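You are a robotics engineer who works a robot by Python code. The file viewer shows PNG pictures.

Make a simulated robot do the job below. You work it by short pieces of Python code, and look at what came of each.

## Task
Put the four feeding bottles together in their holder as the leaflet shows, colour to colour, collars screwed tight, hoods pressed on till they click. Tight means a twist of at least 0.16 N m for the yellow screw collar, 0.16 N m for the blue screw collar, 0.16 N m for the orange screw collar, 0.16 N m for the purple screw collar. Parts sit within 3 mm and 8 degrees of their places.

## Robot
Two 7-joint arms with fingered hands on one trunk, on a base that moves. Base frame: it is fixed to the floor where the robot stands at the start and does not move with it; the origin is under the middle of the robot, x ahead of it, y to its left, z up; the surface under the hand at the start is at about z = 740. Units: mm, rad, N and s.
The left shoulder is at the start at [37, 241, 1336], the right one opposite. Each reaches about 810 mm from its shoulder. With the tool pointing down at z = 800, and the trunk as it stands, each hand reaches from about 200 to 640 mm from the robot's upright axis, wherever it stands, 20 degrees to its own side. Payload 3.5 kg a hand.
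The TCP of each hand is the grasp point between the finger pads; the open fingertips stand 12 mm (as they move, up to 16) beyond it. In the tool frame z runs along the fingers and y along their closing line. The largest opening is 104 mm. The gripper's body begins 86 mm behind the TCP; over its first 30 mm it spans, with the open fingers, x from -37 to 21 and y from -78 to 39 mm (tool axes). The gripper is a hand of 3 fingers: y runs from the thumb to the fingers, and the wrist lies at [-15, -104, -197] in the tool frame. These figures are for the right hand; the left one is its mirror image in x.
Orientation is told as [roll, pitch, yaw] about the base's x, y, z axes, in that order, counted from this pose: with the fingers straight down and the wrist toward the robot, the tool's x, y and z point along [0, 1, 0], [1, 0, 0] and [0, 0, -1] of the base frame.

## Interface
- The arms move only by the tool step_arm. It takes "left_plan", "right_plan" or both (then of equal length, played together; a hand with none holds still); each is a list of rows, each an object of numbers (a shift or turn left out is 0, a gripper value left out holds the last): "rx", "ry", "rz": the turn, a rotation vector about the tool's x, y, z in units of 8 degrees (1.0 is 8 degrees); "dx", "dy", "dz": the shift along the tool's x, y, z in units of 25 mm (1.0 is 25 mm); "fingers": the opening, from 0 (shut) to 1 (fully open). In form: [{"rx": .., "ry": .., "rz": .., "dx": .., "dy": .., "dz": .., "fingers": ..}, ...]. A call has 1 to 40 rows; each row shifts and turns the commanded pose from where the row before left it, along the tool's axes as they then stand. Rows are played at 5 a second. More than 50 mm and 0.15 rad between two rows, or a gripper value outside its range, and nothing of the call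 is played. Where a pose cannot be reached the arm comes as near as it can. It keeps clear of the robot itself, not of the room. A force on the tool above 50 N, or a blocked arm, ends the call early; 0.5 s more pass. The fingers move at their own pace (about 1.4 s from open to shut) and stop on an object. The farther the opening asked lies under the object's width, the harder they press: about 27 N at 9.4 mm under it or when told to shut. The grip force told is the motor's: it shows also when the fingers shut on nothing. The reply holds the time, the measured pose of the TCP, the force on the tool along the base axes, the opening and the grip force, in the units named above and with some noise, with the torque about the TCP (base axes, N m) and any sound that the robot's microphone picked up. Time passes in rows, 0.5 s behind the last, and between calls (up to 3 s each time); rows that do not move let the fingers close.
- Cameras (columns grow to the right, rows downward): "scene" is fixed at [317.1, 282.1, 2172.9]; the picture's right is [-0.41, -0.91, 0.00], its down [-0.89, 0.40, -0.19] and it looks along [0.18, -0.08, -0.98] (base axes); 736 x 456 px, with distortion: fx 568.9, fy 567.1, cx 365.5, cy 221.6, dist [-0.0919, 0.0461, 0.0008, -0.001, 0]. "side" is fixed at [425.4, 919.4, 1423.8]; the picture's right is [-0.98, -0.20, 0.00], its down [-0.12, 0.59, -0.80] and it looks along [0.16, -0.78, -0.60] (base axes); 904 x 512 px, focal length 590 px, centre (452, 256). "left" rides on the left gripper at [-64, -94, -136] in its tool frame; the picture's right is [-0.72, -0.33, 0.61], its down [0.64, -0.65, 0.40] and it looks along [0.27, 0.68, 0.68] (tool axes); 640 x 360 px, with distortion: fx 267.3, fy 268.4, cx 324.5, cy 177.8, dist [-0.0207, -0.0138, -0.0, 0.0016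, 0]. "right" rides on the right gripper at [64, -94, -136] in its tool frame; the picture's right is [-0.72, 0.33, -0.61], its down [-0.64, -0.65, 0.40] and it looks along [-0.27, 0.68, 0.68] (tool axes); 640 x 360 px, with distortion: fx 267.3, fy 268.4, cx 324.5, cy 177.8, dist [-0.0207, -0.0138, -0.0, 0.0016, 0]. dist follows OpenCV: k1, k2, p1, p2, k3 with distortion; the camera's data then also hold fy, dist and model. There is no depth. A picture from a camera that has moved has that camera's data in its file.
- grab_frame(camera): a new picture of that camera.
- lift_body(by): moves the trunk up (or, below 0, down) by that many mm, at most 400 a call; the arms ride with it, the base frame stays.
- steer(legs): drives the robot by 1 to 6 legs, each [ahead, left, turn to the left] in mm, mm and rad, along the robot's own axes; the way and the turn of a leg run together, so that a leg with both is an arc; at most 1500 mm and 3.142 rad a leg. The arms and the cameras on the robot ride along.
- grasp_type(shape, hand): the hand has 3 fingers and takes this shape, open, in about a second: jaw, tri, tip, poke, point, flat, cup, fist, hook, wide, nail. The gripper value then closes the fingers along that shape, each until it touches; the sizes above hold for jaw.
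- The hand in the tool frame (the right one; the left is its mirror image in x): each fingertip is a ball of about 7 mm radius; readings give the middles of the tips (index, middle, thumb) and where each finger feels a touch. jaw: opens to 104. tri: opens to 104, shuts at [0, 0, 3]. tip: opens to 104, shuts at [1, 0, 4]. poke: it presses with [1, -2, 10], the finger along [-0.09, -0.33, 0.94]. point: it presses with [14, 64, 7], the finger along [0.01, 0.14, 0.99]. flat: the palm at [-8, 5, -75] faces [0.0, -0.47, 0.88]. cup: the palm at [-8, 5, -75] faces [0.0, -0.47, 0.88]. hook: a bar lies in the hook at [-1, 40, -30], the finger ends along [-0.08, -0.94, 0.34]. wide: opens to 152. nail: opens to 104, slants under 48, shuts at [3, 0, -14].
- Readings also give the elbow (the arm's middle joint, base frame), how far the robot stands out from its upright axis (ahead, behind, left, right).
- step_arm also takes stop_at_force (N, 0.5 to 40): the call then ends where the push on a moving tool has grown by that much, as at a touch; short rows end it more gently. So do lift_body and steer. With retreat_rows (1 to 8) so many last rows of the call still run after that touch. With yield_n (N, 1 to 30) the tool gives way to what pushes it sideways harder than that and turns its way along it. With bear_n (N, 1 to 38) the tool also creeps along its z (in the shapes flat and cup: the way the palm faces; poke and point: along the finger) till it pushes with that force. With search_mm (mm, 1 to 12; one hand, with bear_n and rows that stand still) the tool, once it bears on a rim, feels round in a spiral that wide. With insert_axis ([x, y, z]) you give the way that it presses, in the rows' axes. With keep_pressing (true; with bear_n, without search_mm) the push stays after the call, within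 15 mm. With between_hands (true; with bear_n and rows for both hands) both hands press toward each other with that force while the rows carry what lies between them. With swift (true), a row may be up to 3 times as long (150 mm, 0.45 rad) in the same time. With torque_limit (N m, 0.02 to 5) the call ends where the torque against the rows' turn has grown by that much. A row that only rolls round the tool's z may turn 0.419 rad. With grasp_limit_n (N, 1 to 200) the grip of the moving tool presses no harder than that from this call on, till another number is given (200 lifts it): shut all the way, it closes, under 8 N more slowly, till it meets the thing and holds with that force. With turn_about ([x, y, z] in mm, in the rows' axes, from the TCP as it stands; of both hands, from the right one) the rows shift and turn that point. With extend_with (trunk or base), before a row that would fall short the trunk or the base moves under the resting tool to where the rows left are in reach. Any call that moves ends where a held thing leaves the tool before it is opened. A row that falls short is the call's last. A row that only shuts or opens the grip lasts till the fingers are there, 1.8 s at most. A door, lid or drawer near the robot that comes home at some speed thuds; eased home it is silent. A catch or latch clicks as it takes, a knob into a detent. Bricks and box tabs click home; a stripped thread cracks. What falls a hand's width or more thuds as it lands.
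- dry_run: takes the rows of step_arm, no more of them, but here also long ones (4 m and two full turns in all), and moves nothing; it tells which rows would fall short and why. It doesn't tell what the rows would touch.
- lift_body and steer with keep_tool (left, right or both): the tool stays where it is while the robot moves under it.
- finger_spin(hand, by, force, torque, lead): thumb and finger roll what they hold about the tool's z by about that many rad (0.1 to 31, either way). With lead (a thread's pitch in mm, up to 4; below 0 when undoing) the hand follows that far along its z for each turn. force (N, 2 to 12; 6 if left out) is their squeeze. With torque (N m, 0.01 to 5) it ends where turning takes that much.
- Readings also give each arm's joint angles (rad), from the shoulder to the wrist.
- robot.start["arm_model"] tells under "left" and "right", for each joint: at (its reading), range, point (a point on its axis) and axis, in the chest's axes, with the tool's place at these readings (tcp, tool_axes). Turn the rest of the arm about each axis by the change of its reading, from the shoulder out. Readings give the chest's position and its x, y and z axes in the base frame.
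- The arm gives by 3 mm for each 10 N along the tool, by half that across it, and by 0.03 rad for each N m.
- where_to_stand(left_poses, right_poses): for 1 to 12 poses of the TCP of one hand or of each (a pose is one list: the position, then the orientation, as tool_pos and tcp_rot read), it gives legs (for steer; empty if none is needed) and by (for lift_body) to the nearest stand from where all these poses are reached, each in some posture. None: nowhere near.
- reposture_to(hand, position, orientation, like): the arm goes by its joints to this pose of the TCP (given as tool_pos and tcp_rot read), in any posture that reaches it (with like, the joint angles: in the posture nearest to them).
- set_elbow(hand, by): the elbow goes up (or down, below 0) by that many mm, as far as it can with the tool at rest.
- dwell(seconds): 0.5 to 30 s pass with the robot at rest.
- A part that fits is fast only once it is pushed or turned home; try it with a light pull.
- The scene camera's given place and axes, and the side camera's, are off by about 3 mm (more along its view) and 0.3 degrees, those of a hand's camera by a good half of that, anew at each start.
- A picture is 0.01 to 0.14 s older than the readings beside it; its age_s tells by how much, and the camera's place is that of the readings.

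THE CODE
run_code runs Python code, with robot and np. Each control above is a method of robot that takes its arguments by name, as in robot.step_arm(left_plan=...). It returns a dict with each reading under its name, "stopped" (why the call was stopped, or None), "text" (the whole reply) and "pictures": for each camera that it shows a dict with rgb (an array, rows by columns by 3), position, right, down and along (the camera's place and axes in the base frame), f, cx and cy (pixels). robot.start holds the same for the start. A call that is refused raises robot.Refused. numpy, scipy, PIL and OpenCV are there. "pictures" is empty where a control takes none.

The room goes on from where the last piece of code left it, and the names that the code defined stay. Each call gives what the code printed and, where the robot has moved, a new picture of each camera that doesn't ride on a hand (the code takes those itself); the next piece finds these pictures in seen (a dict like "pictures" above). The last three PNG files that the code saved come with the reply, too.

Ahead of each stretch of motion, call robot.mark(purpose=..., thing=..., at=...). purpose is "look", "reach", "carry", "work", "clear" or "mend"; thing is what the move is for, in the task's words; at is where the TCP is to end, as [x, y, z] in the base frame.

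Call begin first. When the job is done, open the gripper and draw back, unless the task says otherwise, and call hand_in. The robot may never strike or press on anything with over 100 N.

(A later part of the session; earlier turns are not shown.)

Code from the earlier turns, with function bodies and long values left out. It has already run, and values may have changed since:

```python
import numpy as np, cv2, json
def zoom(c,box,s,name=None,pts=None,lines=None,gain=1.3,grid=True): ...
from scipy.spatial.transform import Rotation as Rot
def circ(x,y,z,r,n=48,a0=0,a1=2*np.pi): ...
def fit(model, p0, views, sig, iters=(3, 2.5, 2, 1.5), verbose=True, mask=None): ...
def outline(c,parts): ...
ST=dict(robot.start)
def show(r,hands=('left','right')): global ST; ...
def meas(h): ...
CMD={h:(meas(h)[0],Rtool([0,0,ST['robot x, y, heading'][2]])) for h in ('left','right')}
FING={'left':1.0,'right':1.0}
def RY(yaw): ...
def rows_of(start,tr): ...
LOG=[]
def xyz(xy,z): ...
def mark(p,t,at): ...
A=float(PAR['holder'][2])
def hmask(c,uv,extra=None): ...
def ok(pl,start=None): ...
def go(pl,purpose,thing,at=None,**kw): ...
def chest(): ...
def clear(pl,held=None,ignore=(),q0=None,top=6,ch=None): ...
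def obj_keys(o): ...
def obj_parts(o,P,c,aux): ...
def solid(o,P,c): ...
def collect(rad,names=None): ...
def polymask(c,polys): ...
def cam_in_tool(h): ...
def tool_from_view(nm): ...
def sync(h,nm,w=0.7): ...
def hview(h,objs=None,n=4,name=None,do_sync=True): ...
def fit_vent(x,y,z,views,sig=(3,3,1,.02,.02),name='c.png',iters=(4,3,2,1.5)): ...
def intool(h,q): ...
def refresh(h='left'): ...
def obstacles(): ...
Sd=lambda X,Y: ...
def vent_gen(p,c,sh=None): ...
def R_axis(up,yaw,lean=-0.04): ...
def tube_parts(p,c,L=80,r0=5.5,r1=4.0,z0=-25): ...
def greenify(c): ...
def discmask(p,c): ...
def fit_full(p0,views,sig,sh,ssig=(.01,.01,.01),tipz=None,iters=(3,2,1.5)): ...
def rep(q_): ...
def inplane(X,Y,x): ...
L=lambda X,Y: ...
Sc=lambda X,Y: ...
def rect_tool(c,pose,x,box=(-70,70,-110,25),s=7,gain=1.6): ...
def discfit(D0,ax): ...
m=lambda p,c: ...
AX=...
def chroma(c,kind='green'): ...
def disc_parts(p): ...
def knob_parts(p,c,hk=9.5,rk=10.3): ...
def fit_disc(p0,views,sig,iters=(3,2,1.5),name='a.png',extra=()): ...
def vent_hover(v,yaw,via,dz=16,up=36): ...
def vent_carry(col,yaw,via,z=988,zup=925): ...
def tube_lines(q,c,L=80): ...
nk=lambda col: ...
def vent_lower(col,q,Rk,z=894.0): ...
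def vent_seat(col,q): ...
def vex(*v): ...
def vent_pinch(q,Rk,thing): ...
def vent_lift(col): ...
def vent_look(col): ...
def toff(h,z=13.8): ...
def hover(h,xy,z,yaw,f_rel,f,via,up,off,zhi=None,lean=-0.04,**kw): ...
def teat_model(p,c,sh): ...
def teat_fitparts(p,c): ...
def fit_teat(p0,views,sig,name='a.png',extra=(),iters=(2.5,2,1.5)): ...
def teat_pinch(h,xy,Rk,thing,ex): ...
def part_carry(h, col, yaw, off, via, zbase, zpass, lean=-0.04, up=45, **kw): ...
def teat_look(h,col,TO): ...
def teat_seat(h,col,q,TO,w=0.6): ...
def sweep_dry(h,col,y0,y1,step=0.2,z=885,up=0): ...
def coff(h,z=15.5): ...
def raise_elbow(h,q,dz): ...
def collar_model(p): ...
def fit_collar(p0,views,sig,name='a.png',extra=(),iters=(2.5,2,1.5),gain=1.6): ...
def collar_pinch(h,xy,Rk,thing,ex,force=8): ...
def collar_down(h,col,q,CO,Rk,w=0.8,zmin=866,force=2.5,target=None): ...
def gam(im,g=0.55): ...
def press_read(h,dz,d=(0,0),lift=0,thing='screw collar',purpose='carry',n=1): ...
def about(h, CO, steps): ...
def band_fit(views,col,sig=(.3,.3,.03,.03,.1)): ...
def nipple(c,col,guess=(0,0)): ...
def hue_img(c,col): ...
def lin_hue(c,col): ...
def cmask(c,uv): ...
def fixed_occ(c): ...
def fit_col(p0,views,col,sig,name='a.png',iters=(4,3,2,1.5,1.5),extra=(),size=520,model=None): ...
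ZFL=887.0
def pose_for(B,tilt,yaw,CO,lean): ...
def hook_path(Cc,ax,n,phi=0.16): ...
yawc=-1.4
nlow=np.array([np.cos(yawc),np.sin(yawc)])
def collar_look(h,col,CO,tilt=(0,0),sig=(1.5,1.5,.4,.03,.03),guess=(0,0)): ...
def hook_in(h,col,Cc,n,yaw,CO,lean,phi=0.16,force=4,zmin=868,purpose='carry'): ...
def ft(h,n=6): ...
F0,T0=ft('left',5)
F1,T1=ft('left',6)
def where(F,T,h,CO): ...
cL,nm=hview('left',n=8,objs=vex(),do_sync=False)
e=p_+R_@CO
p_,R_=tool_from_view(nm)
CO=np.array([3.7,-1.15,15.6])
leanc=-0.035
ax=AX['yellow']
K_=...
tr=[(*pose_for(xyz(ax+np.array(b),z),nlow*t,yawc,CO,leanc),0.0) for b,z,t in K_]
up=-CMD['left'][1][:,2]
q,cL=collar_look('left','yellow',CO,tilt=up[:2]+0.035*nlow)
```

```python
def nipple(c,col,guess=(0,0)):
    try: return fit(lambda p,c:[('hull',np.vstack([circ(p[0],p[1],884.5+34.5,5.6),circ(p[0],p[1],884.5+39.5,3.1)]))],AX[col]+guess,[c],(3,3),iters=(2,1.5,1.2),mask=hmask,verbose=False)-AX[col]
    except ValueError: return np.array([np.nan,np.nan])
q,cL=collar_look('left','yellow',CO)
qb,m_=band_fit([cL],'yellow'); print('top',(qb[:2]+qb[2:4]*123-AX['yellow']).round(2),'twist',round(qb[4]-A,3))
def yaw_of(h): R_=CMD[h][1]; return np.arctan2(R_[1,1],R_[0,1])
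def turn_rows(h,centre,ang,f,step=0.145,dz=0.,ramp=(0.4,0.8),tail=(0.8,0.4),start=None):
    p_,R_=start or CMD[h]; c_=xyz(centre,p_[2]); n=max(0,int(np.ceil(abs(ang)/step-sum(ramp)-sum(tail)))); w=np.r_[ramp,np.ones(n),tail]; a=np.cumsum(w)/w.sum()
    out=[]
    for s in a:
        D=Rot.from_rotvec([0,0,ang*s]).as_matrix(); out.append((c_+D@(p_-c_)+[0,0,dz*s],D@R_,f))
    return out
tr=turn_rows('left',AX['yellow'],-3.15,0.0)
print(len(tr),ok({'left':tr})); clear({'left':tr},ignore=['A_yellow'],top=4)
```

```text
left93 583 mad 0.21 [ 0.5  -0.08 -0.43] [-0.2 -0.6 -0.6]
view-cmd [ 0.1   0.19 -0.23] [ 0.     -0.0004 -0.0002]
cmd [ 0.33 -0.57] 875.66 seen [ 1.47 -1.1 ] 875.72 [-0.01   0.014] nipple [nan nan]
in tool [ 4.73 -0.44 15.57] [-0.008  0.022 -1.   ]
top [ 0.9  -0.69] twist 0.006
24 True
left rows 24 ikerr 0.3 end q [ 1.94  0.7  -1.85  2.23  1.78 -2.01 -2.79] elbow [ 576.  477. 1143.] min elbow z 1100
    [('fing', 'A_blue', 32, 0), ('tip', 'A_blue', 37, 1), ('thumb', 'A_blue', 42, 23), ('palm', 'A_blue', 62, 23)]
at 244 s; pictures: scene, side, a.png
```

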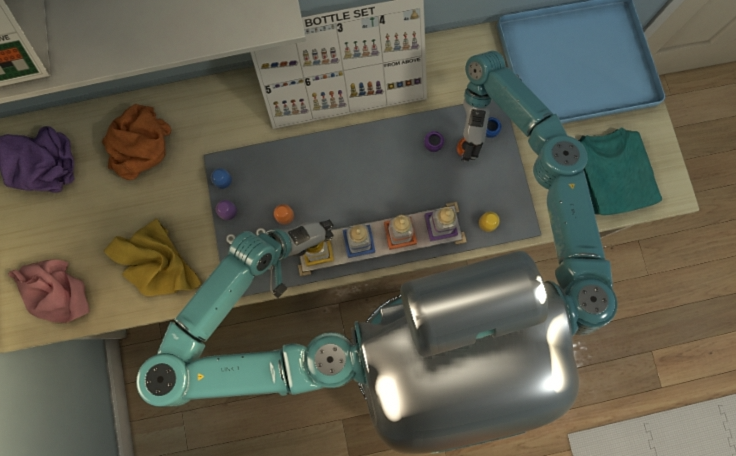

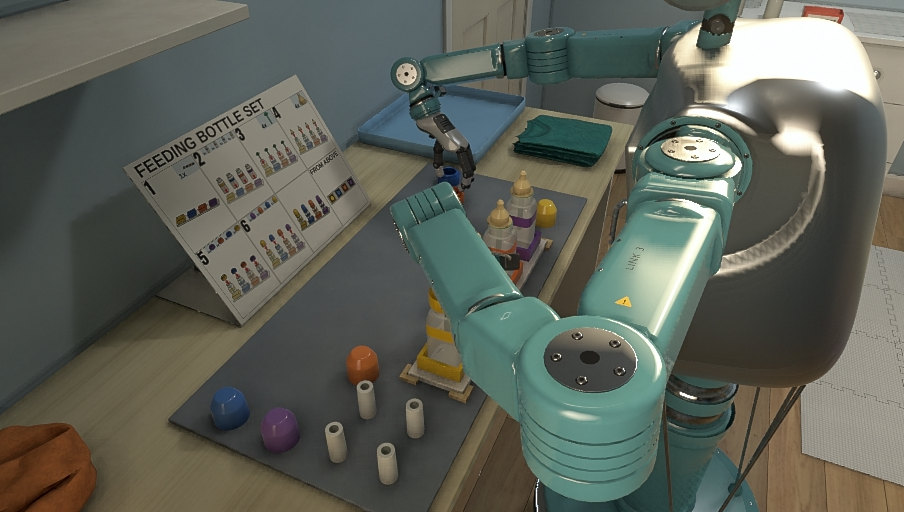

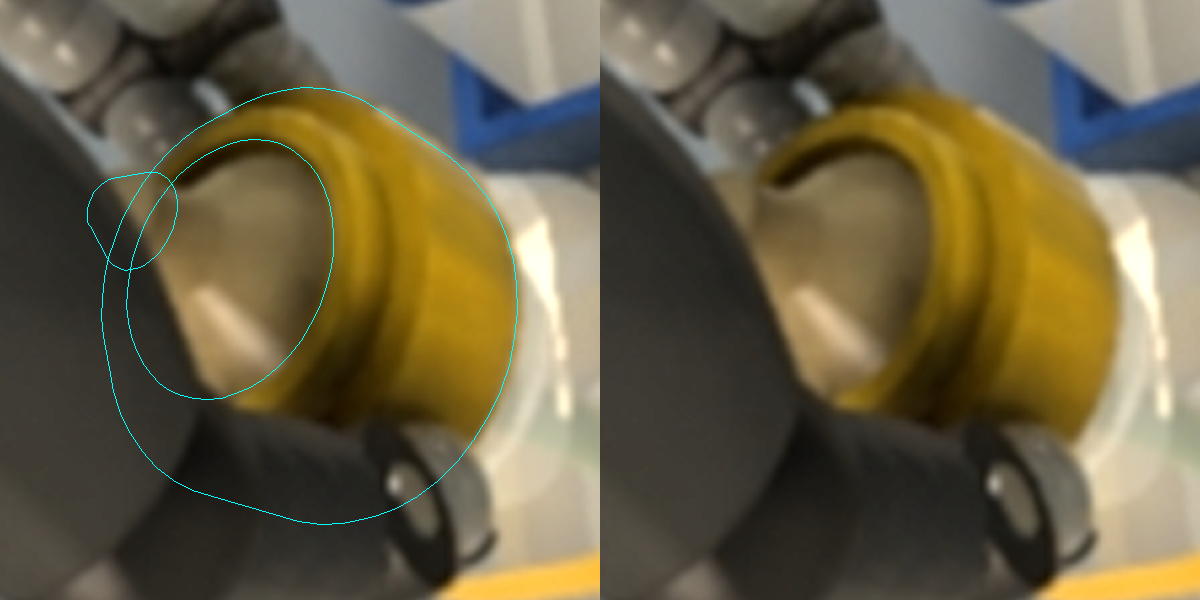

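```python
def stroke(h,col,cen,ang,bear=3,tl=0.22,step=0.145,**kw):
    # cen: the collar's centre as it is now (world xy); it is brought to the bottle's axis in the first rows
    tr=turn_rows(h,cen,ang,0.0,step=step); d=xyz(AX[col]-np.array(cen),0)
    tr=[(p+d*min(1,(i+1)/4),R,f) for i,(p,R,f) in enumerate(tr)]
    y0=yaw_of(h); k=dict(torque_limit=tl,**kw)
    if bear: k['bear_n']=bear
    r=go({h:tr},'work','%s screw collar'%col,**k); CMD[h]=meas(h)
    dy=(yaw_of(h)-y0-ang+np.pi)%(2*np.pi)-np.pi+ang; print('turned %.2f of %.2f'%(dy,ang)); return r,dy
TURN={}
r,dy=stroke('left','yellow',AX['yellow']+[1.0,-0.7],-3.15); TURN['yellow']=dy
q,cL=collar_look('left','yellow',np.array([4.3,-0.8,15.6]),sig=(2,2,1,.03,.03))
zoom(cL,(0,0,640,360),2,'b.png',grid=False,gain=1.5)
```

```text
t=249.7 stopped=None
 left: pos [558.6, 316.8, 888.7] rot [0.01, -0.046, 1.737] F [0.8, -0.2, 2.2] T [-0.07, -0.02, 0.03] gap 42.5 grip 8.4 tips [[-6.5, 26.5, 4.3], [10.9, 28.0, 2.7], [-0.4, -30.9, 2.2]] q [1.902, 0.696, -1.82, 2.21, 1.775, -2.032, -2.791] elbow [576.0, 477.0, 1131.5]
  > left_touch: [[-3.7, 21.4, 4.5], [9.8, 23.5, 3.1], [0.3, -26.6, 2.9]]
  > left joints allow a turn about the tool's z of: [0.175, -3.316]
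  left meas-cmd [-0.6  1.  -2.6] [0.0071 0.0111 0.0077]
turned -3.14 of -3.15
left94 352 mad 0.23 [-0.46  0.27 -0.87] [-1.5 -1.7 -3.8]
view-cmd [ 0.39 -0.67 -0.33] [ 0.003  -0.0019  0.0027]
cmd [-0.46  0.72] 872.88 seen [-0.78  0.46] 872.51 [ 0.024 -0.013] nipple [nan nan]
in tool [ 4.65 -1.02 15.96] [-0.013  0.031 -0.999]
at 250 s; pictures: scene, side, a.png, b.png
```

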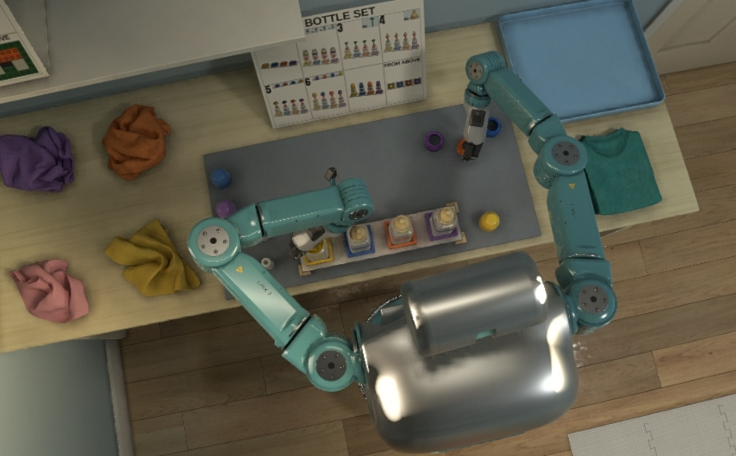

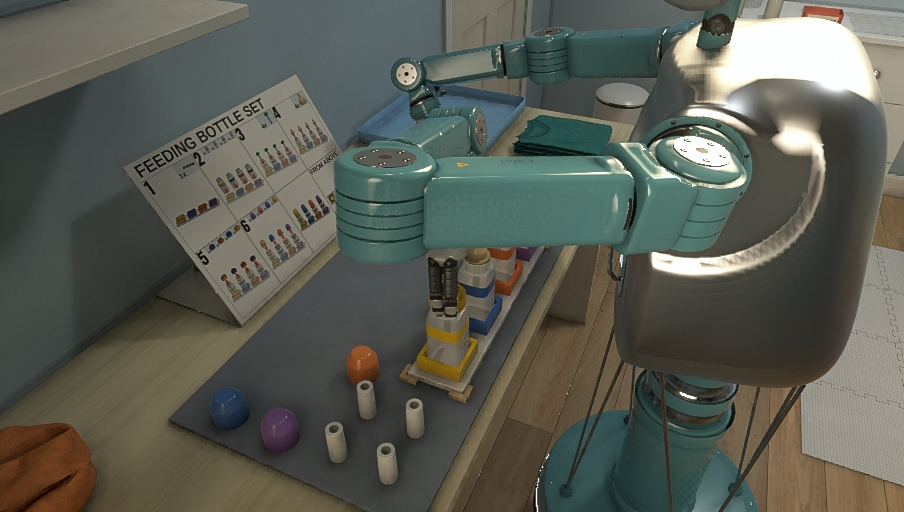

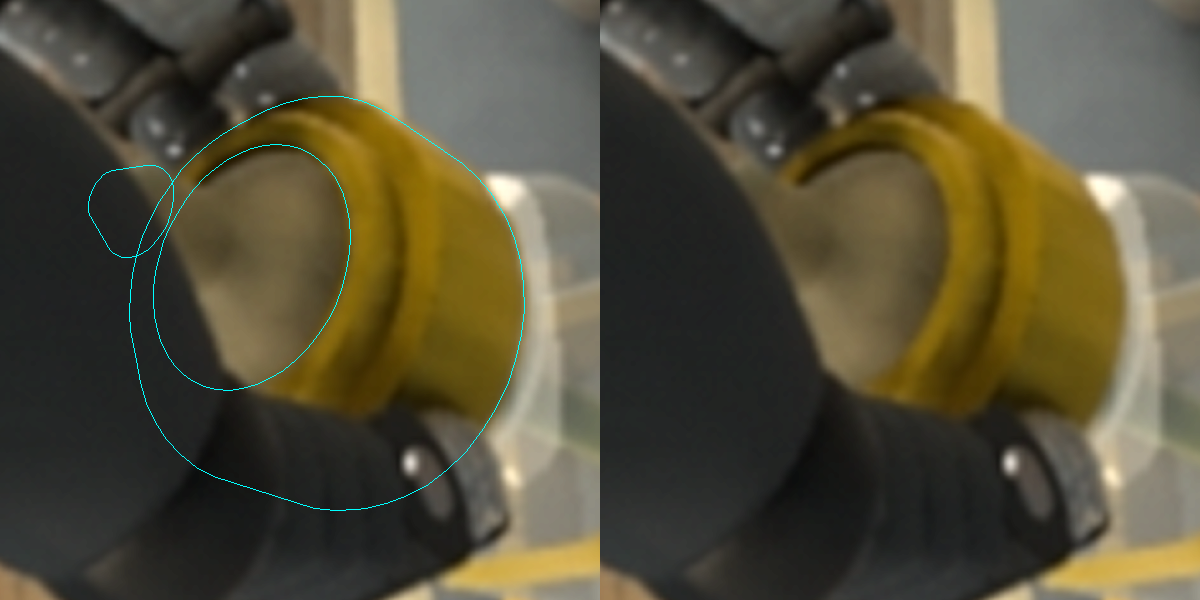

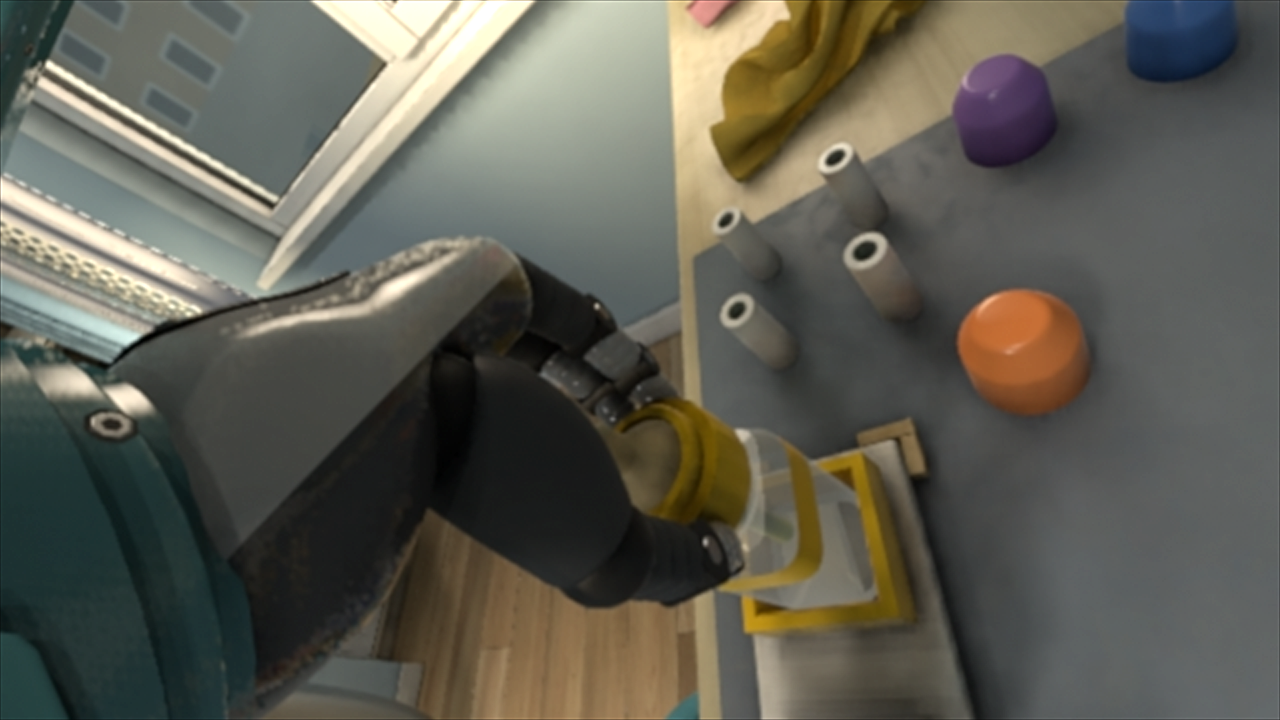

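```python
def rows_about(start,tr,pt):
    return rows_of((start[0]+start[1]@pt,start[1]),[(p+R@pt,R,f) for p,R,f in tr])
def clean(rows):
    for w in rows:
        for k in ('dx','dy','dz','rx','ry','rz'):
            if abs(w[k])<1e-6: w[k]=0.0
    return rows
def run_about(h,tr,pt,purpose,thing,**kw):
    assert ok({h:tr}); mark(purpose,thing,tr[-1][0])
    r=robot.step_arm(**{h+'_plan':clean(rows_about(CMD[h],tr,pt))},turn_about=[float(a) for a in pt],**kw); show(r,(h,)); LOG.append({k:v for k,v in r.items() if k!='pictures'})
    FING[h]=tr[-1][2]; p,R=meas(h); e=p-tr[-1][0]; w=Rot.from_matrix(R@tr[-1][1].T).as_rotvec(); print('  meas-cmd',e.round(1),w.round(4))
    CMD[h]=(p,R) if (r['stopped'] or 'bear_n' in kw) else (tr[-1][0]+0.3*e,Rot.from_rotvec(0.3*w).as_matrix()@tr[-1][1])
    return r
def gpt(h): return np.array([2.8 if h=='left' else -2.8,-0.8,0.])
def regrip_rows(h,col,ang,zb,fo=0.58,step=0.36):
    p_,R_=CMD[h]; y0=yaw_of(h); pt=gpt(h); zt=zb+15.7
    R1=RY(y0); p1=xyz(AX[col],zt)-R1@pt
    tr=[(p_,R_,fo),(p1,R1,fo)]
    tr+=turn_rows(h,AX[col],ang,fo,step=step,ramp=(0.35,0.75),tail=(0.75,0.35),start=(p1,R1))
    tr+=[(tr[-1][0],tr[-1][1],0.0)]
    return tr
tr=regrip_rows('left','yellow',3.15,872.9); print(len(tr)); clear({'left':tr},ignore=['A_yellow'],top=3)
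try:
    r=run_about('left',tr,gpt('left'),'work','yellow screw collar',grasp_limit_n=8)
    q,cL=collar_look('left','yellow',np.array([2.8,-0.8,15.7]),sig=(1.5,1.5,1,.01,.01))
except robot.Refused as e: print('refused',e)
```

```text
14
left rows 14 ikerr 0.2 end q [ 1.98  1.57 -1.88  2.42  1.73 -0.89 -0.41] elbow [ 392.  650. 1109.] min elbow z 1109
    [('fing', 'A_blue', 27, 11), ('tip', 'A_blue', 32, 11), ('thumb', 'A_blue', 39, 0)]
t=255.0 stopped=None
 left: pos [553.1, 313.5, 888.4] rot [0.002, -0.008, -1.403] F [-0.2, 0.0, 0.1] T [0.0, -0.02, 0.0] gap 43.3 grip 8.8 tips [[-6.5, 26.5, 4.3], [10.5, 27.9, 4.0], [-0.4, -30.9, 2.2]] q [2.04, 1.567, -1.951, 2.421, 1.733, -0.878, -0.428] elbow [395.8, 652.2, 1106.5]
  > left_touch: [[-3.8, 23.3, 3.7], [9.7, 22.8, 4.1], [0.5, -25.9, 3.4]]
  > left joints allow a turn about the tool's z of: [3.491, -0.175]
  meas-cmd [ 0.7 -0.  -0.2] [-0.0075 -0.0033 -0.0088]
left95 590 mad 0.23 [ 0.61  0.32 -0.38] [-0.5  0.5 -0.1]
view-cmd [-0.53  0.01 -0.07] [-0.0055 -0.0038 -0.0061]
cmd [-0.08 -0.12] 872.79 seen [ 0.38 -1.08] 872.68 [-0.017  0.007] nipple [nan nan]
in tool [ 3.09  0.22 15.82] [-0.014 -0.003 -1.   ]
at 255 s; pictures: scene, side, a.png
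```

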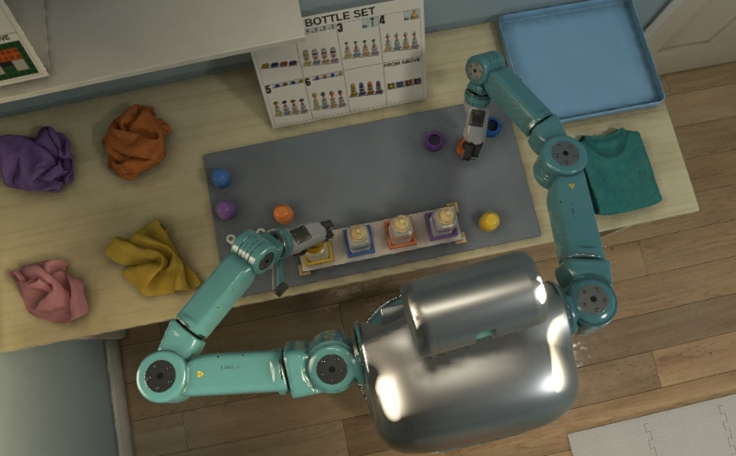

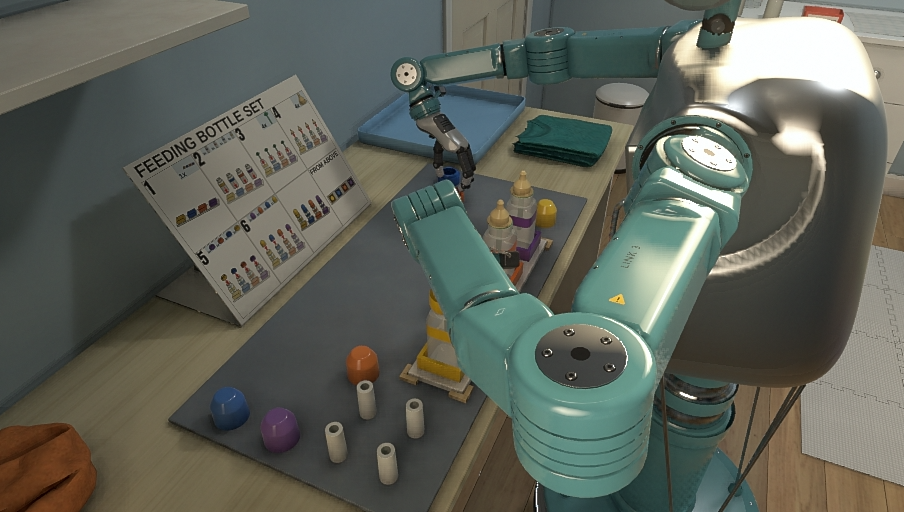

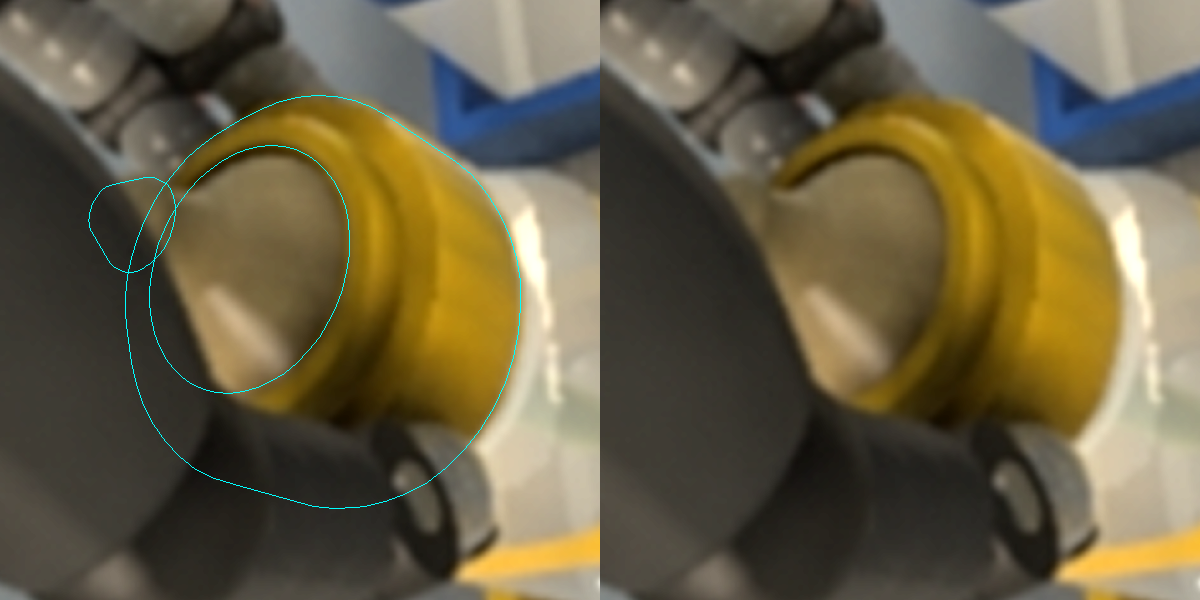

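```python
def stroke2(h,col,ang,step=0.13,bear=2.5,tl=0.18,ramp=(0.4,0.8),tail=(0.8,0.4)):
    p_,R_=CMD[h]; pt=gpt(h); y0=yaw_of(h); tr=[]
    n=max(0,int(np.ceil(abs(ang)/step-sum(ramp)-sum(tail)))); w=np.r_[ramp,np.ones(n),tail]; a=np.cumsum(w)/w.sum(); c_=p_+R_@pt
    for s in a:
        R2=R_@Rot.from_rotvec([0,0,-ang*s]).as_matrix(); tr.append((c_-R2@pt,R2,0.0))
    kw=dict(torque_limit=tl) if tl else {}
    if bear: kw['bear_n']=bear
    r=run_about(h,tr,pt,'work','%s screw collar'%col,**kw)
    dy=(yaw_of(h)-y0-ang+np.pi)%(2*np.pi)-np.pi+ang; TURN[col]=TURN.get(col,0)+dy; print('turned %.2f of %.2f, in all %.2f'%(dy,ang,TURN[col])); return r
r=stroke2('left','yellow',-3.05)
q,cL=collar_look('left','yellow',np.array([3.,-0.5,15.8]),sig=(1.5,1.5,1,.01,.01))
qb,m_=band_fit([cL],'yellow'); print('top',(qb[:2]+qb[2:4]*123-AX['yellow']).round(2),'twist',round(qb[4]-A,3))
zoom(cL,(280,170,480,330),5,'b.png',grid=False,gain=1.7,lines=outline(cL,m_(qb,cL)))
```

```text
t=260.6 stopped=None
 left: pos [557.1, 316.9, 885.5] rot [-0.002, 0.003, 1.834] F [0.0, 0.6, 1.8] T [0.05, 0.03, 0.03] gap 42.7 grip 8.6 tips [[-6.5, 26.5, 4.3], [10.5, 27.9, 4.0], [-0.4, -30.9, 2.2]] q [1.84, 0.744, -1.745, 2.211, 1.773, -2.032, -2.717] elbow [572.4, 487.6, 1121.3]
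  > left_touch: [[-4.5, 21.5, 3.8], [9.7, 21.8, 4.4], [1.3, -26.2, 2.9]]
  > left joints allow a turn about the tool's z of: [0.349, -3.316]
  meas-cmd [-0.2  0.6 -3. ] [0.0038 0.001  0.0019]
turned -3.05 of -3.05, in all -6.19
left96 350 mad 0.22 [ 0.43  0.7  -0.14] [-2.3 -1.1 -3.8]
view-cmd [ 0.1  -0.89 -0.02] [ 0.0002 -0.001   0.0038]
cmd [-0.52  0.15] 869.68 seen [-1.25  0.55] 869.5 [ 0.01  -0.019] nipple [nan nan]
in tool [ 3.6   0.08 15.98] [-0.007 -0.024 -1.   ]
top [-0.3 -1. ] twist -0.039
at 261 s; pictures: scene, side, a.png, b.png
```

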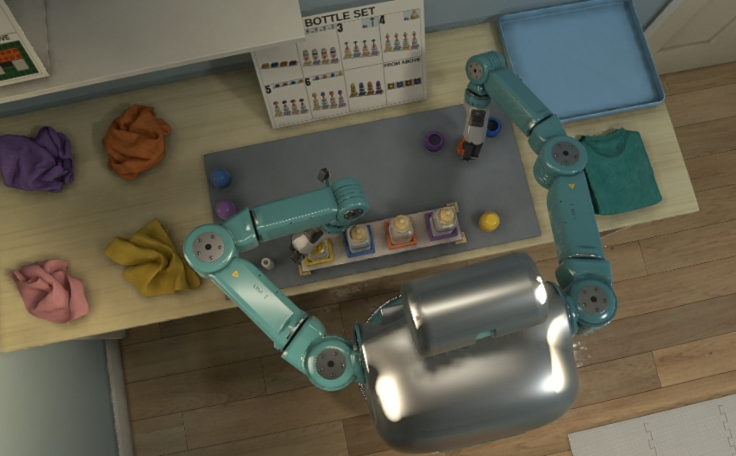

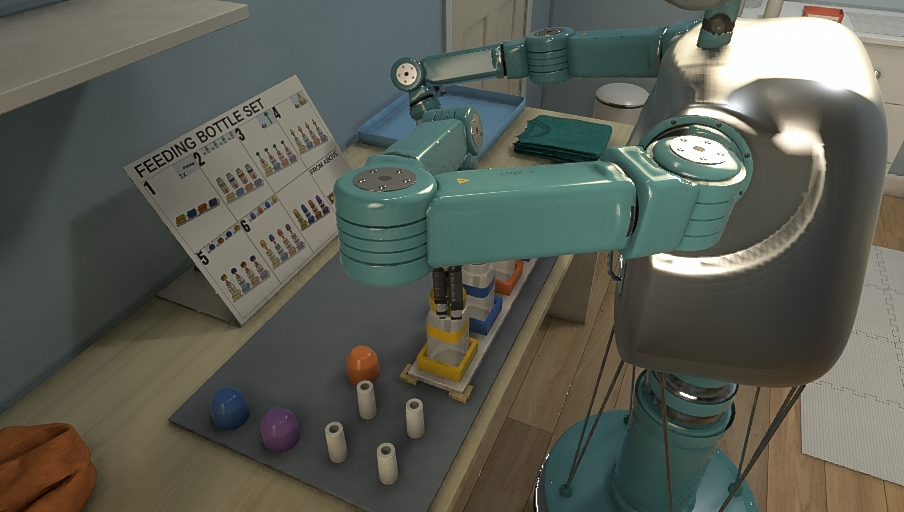

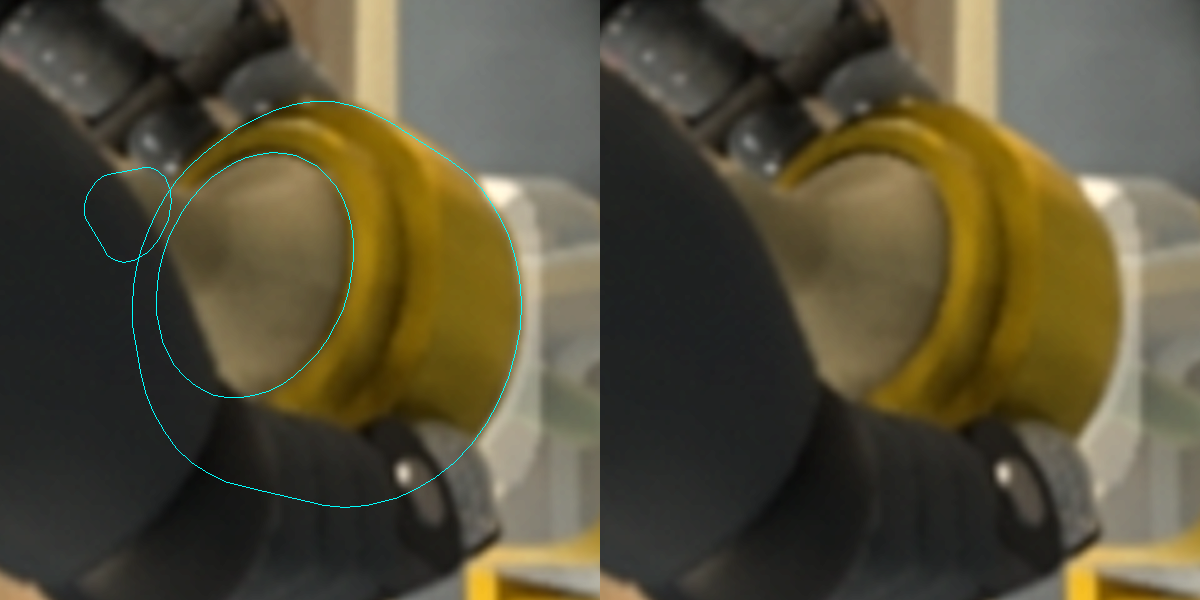

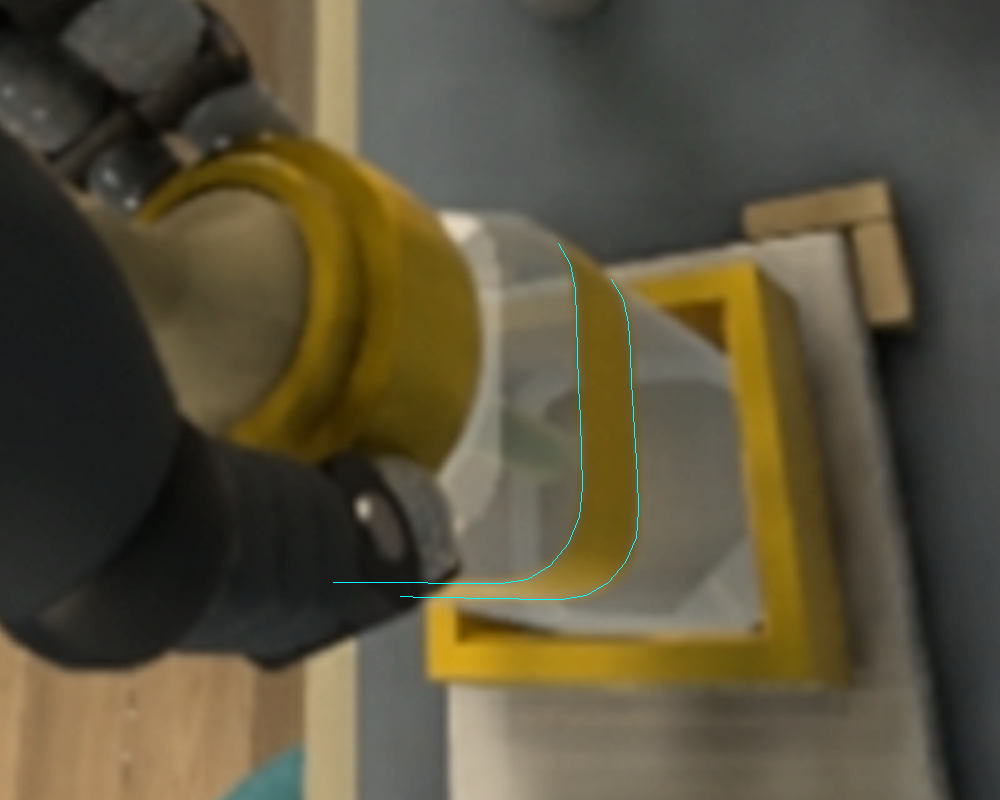

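```python
tr=regrip_rows('left','yellow',2.4,869.6)
r=run_about('left',tr,gpt('left'),'work','yellow screw collar',grasp_limit_n=9)
assert ST['left_finger_gap']>39 and ST['left_grip_force']>6
r=stroke2('left','yellow',-2.4,step=0.07,bear=2,tl=0.17)
q,cL=collar_look('left','yellow',np.array([3.,-0.5,15.8]),sig=(1.5,1.5,1,.01,.01))
qb,m_=band_fit([cL],'yellow'); print('top',(qb[:2]+qb[2:4]*123-AX['yellow']).round(2),'twist',round(qb[4]-A,3))
zoom(cL,(280,170,480,330),5,'b.png',grid=False,gain=1.7,lines=outline(cL,m_(qb,cL)))
```

```text
t=265.5 stopped=None
 left: pos [551.6, 314.5, 885.1] rot [0.001, -0.009, -2.047] F [0.0, -1.0, 0.2] T [-0.08, 0.02, 0.02] gap 43.2 grip 8.6 tips [[-6.5, 28.4, 4.2], [10.5, 27.9, 4.0], [-0.4, -30.6, 3.4]] q [1.97, 1.353, -1.904, 2.175, 2.129, -1.119, -1.196] elbow [447.5, 625.5, 1121.3]
  > left_touch: [[-5.8, 22.8, 4.3], [8.8, 23.0, 4.5], [-1.6, -26.1, 3.5]]
  > left joints allow a turn about the tool's z of: [2.793, -0.873]
  meas-cmd [-0.5 -0.9 -0.2] [-0.0085  0.0032 -0.0005]
t=273.1 stopped=None
 left: pos [556.4, 316.4, 883.8] rot [0.003, 0.0, 1.832] F [-0.7, 0.0, 2.4] T [0.03, 0.04, 0.04] gap 41.9 grip 9.1 tips [[-6.5, 28.4, 4.2], [10.5, 27.9, 4.0], [-0.4, -30.6, 3.4]] q [1.836, 0.737, -1.761, 2.201, 1.765, -2.021, -2.726] elbow [573.4, 486.1, 1122.7]
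  > left_touch: [[-5.1, 22.7, 3.3], [9.0, 22.8, 3.6], [-1.5, -26.1, 2.4]]
  > left joints allow a turn about the tool's z of: [0.349, -3.316]
  meas-cmd [-0.9  0.3 -1.4] [ 0.0018  0.0019 -0.0045]
turned -2.40 of -2.40, in all -8.60
left97 359 mad 0.23 [-0.01 -0.27 -0.74] [ 1.1 -0.1 -1.6]
view-cmd [ 1.06 -1.06 -0.54] [ 0.0027 -0.0018  0.0036]
cmd [-0.63 -0.41] 867.62 seen [-0.78  0.68] 868.09 [ 0.014 -0.022] nipple [nan nan]
in tool [ 2.86  0.6  15.34] [-0.007 -0.023 -1.   ]
top [ 0.21 -1.21] twist -0.034
at 273 s; pictures: scene, side, a.png, b.png
```

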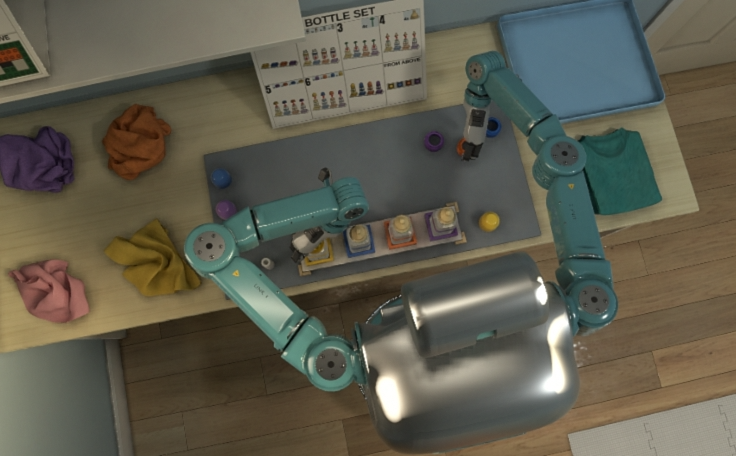

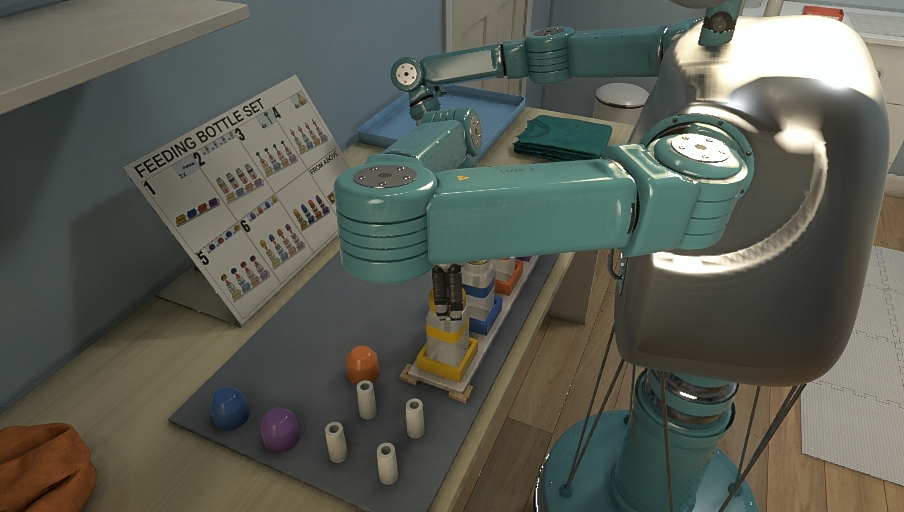

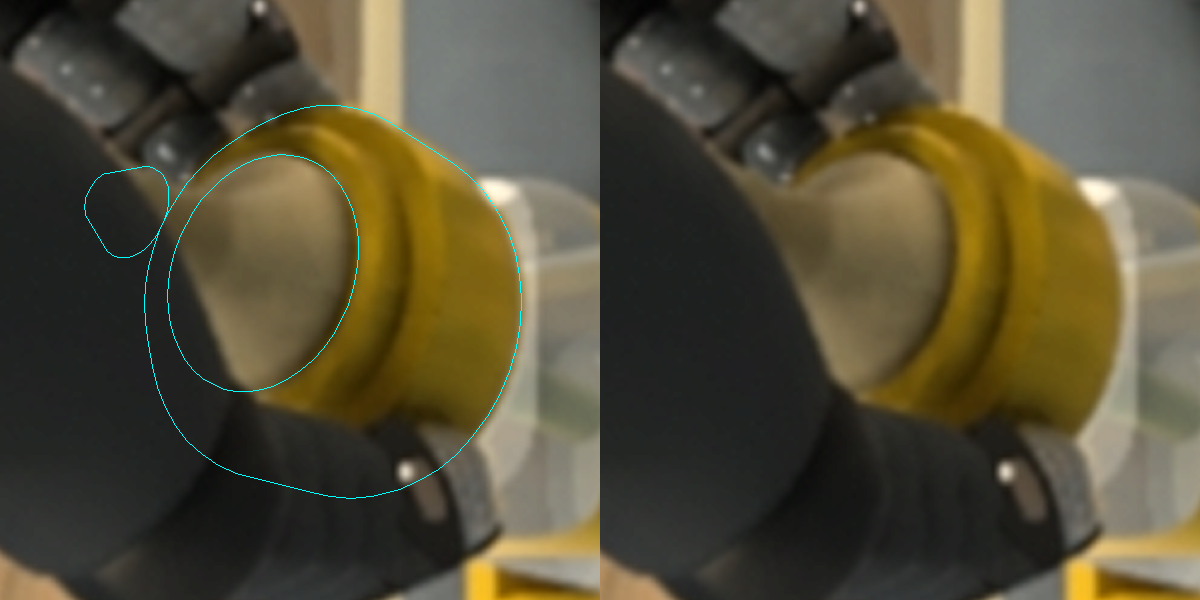

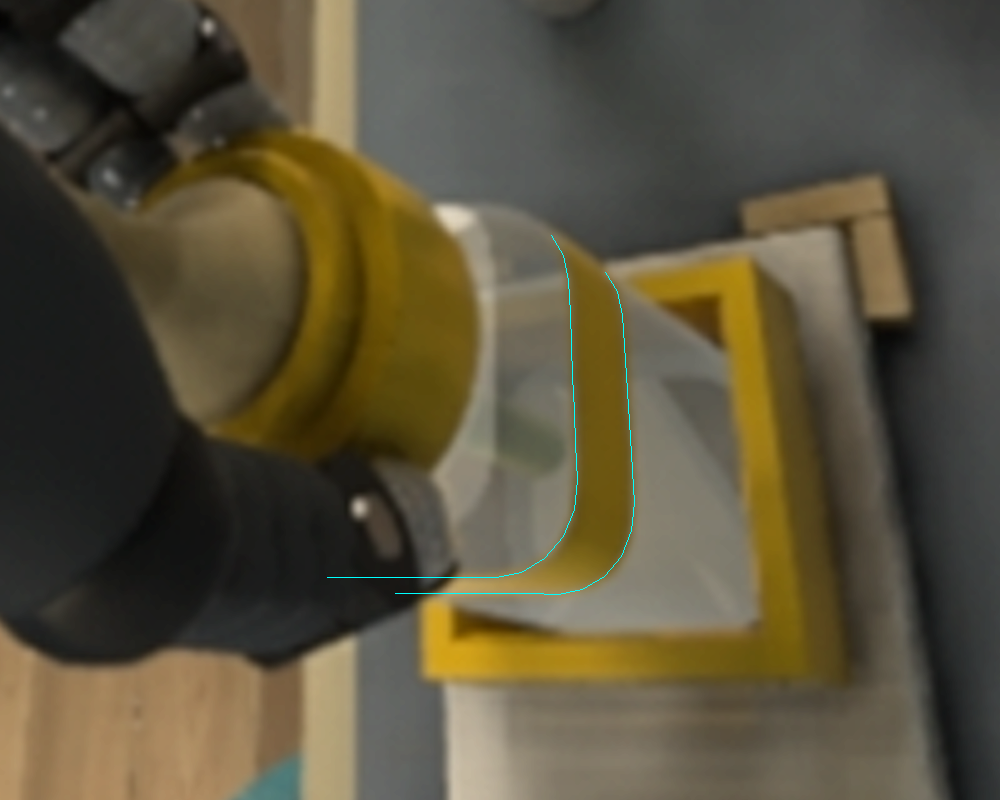

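```python
tr=regrip_rows('left','yellow',2.6,868.2)
r=run_about('left',tr,gpt('left'),'work','yellow screw collar',grasp_limit_n=9)
assert ST['left_finger_gap']>39 and ST['left_grip_force']>6
r=stroke2('left','yellow',-2.6,step=0.09,bear=2,tl=0.17)
q,cL=collar_look('left','yellow',np.array([3.,-0.5,15.6]),sig=(1.5,1.5,1,.01,.01))
qb,m_=band_fit([cL],'yellow'); print('top',(qb[:2]+qb[2:4]*123-AX['yellow']).round(2),'twist',round(qb[4]-A,3))
zoom(cL,(280,170,480,330),5,'b.png',grid=False,gain=1.7,lines=outline(cL,m_(qb,cL)))
```

```text
t=278.1 stopped=None
 left: pos [553.7, 314.5, 883.3] rot [0.002, -0.005, -1.85] F [0.0, -0.3, 0.8] T [0.0, 0.02, 0.04] gap 43.4 grip 9.6 tips [[-6.5, 28.4, 4.2], [11.1, 27.3, 4.1], [-0.4, -30.6, 3.4]] q [1.979, 1.426, -1.909, 2.243, 2.04, -1.028, -1.0] elbow [429.5, 634.7, 1118.4]
  > left_touch: [[-6.1, 22.6, 4.3], [9.4, 22.9, 4.3], [-0.9, -25.6, 3.0]]
  > left joints allow a turn about the tool's z of: [2.967, -0.698]
  meas-cmd [ 1.6 -0.3 -0.6] [-0.0054 -0.0005 -0.0013]
t=280.9 stopped=stopped in row 10 (left hand): the torque grew by the amount asked; the commanded pose is now the measured one
 left: pos [554.5, 316.3, 882.9] rot [0.009, -0.001, -2.584] F [-1.0, 0.1, 1.0] T [0.0, -0.02, 0.13] gap 42.8 grip 9.1 tips [[-6.5, 28.4, 4.2], [11.1, 27.3, 4.1], [-1.1, -31.4, 2.4]] q [1.894, 1.162, -1.822, 2.035, 2.203, -1.398, -1.609] elbow [495.7, 592.9, 1120.3]
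  > left_touch: [[-5.6, 22.9, 3.6], [9.8, 21.3, 4.9], [-1.2, -26.6, 2.7]]
  > left joints allow a turn about the tool's z of: [2.269, -1.396]
  > stopped in row 10 (left hand): the torque grew by the amount asked; the commanded pose is now the measured one
  meas-cmd [-3.5  0.1 -0.8] [-0.0083  0.0065  1.865 ]
turned -0.73 of -2.60, in all -9.33
left98 220 mad 0.22 [ 0.56 -0.53 -0.12] [ 0.3 -0.6 -0.2]
view-cmd [-0.55  0.48  0.2 ] [-0.0028  0.002  -0.0002]
cmd [ 1.18 -0.62] 867.47 seen [0.74 2.43] 871.21 [-0.023 -0.035] nipple [nan nan]
in tool [ 0.21 -1.73 11.82] [ 0.028  0.041 -0.999]
top [0.69 1.1 ] twist -0.04
at 281 s; pictures: scene, side, a.png, b.png
```

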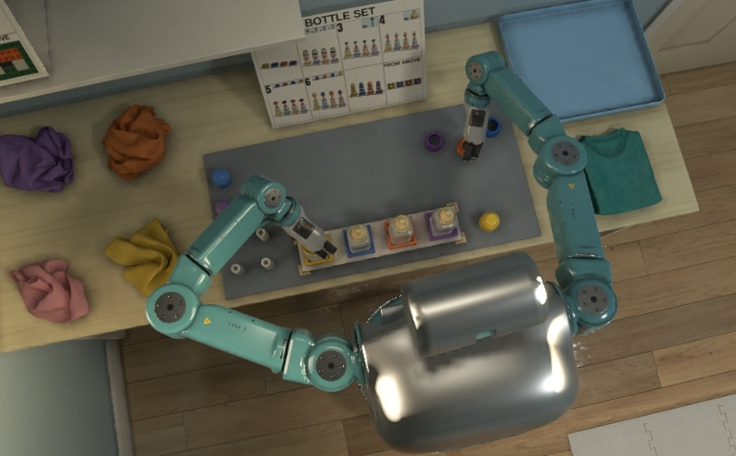

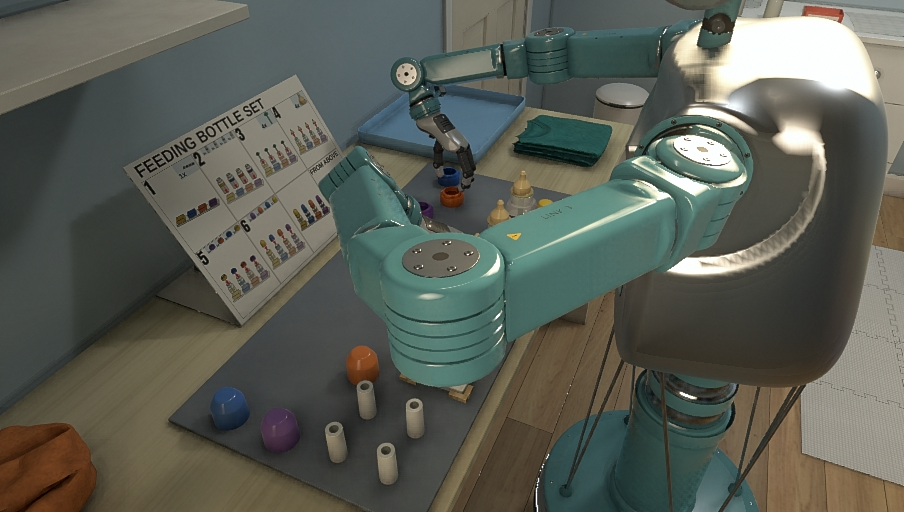

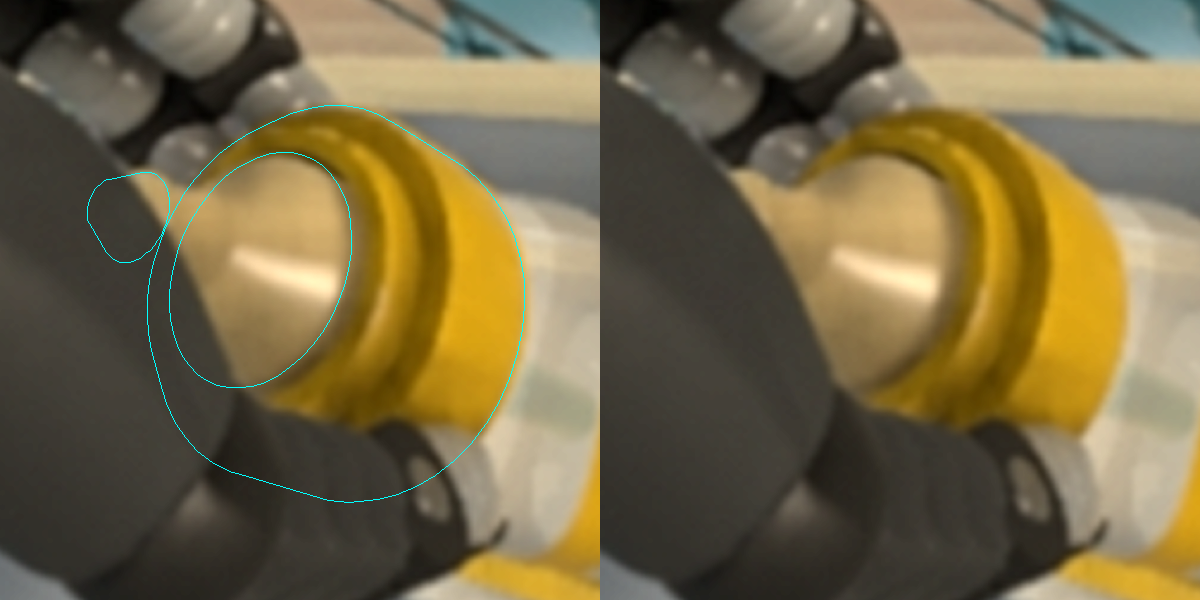

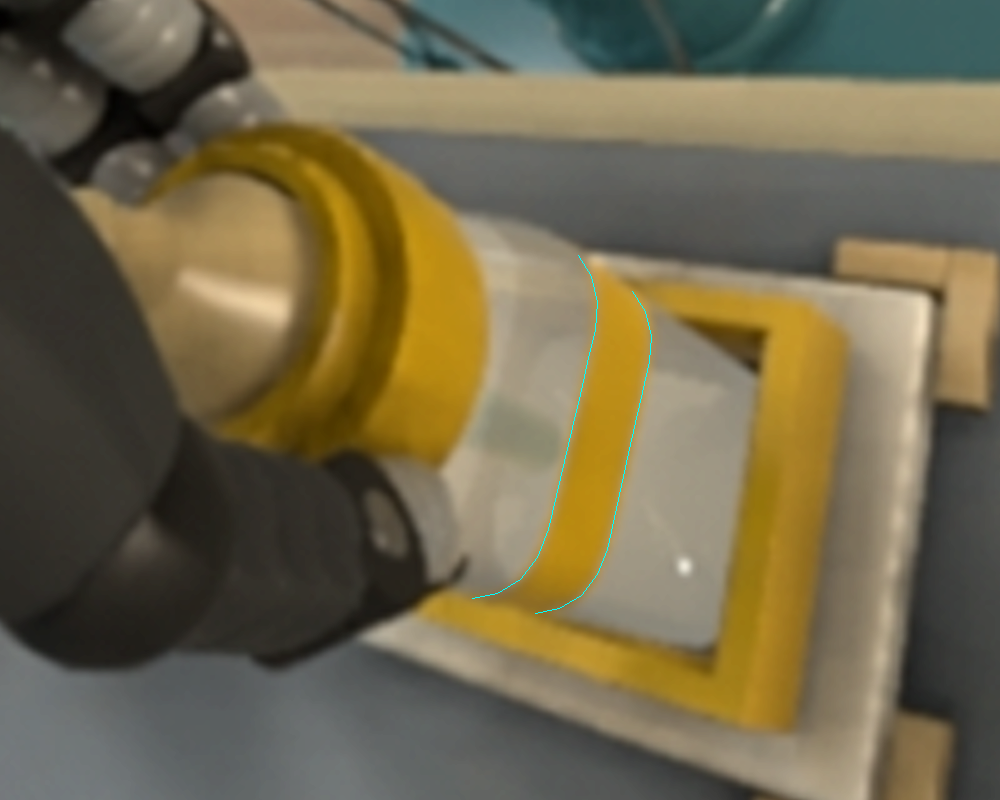

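```python
r=stroke2('left','yellow',-0.24,step=0.03,bear=None,tl=0.16,ramp=(),tail=())
F1,T1=ft('left',2)
```

```text
t=284.2 stopped=None
 left: pos [554.8, 316.7, 882.9] rot [0.006, -0.004, -2.816] F [0.1, -0.3, -0.3] T [0.0, 0.06, 0.22] gap 41.8 grip 8.9 tips [[-6.5, 28.4, 4.2], [11.1, 27.3, 4.1], [0.7, -30.7, 2.6]] q [1.874, 1.08, -1.801, 1.995, 2.197, -1.515, -1.759] elbow [513.8, 575.1, 1121.6]
  > left_touch: [[-5.8, 23.5, 4.4], [8.4, 22.9, 2.9], [2.1, -25.6, 3.1]]
  > left joints allow a turn about the tool's z of: [1.92, -1.571]
  meas-cmd [ 0.2 -0.4 -0.1] [0.0031 0.0045 0.0082]
turned -0.24 of -0.24, in all -9.57
F [-0.42 -1.26  0.02] [ 0.1 -0.1] T [-0.03   0.045  0.23 ] sd [0.    0.015 0.03 ] t 285.2
at 285 s; pictures: scene, side
```

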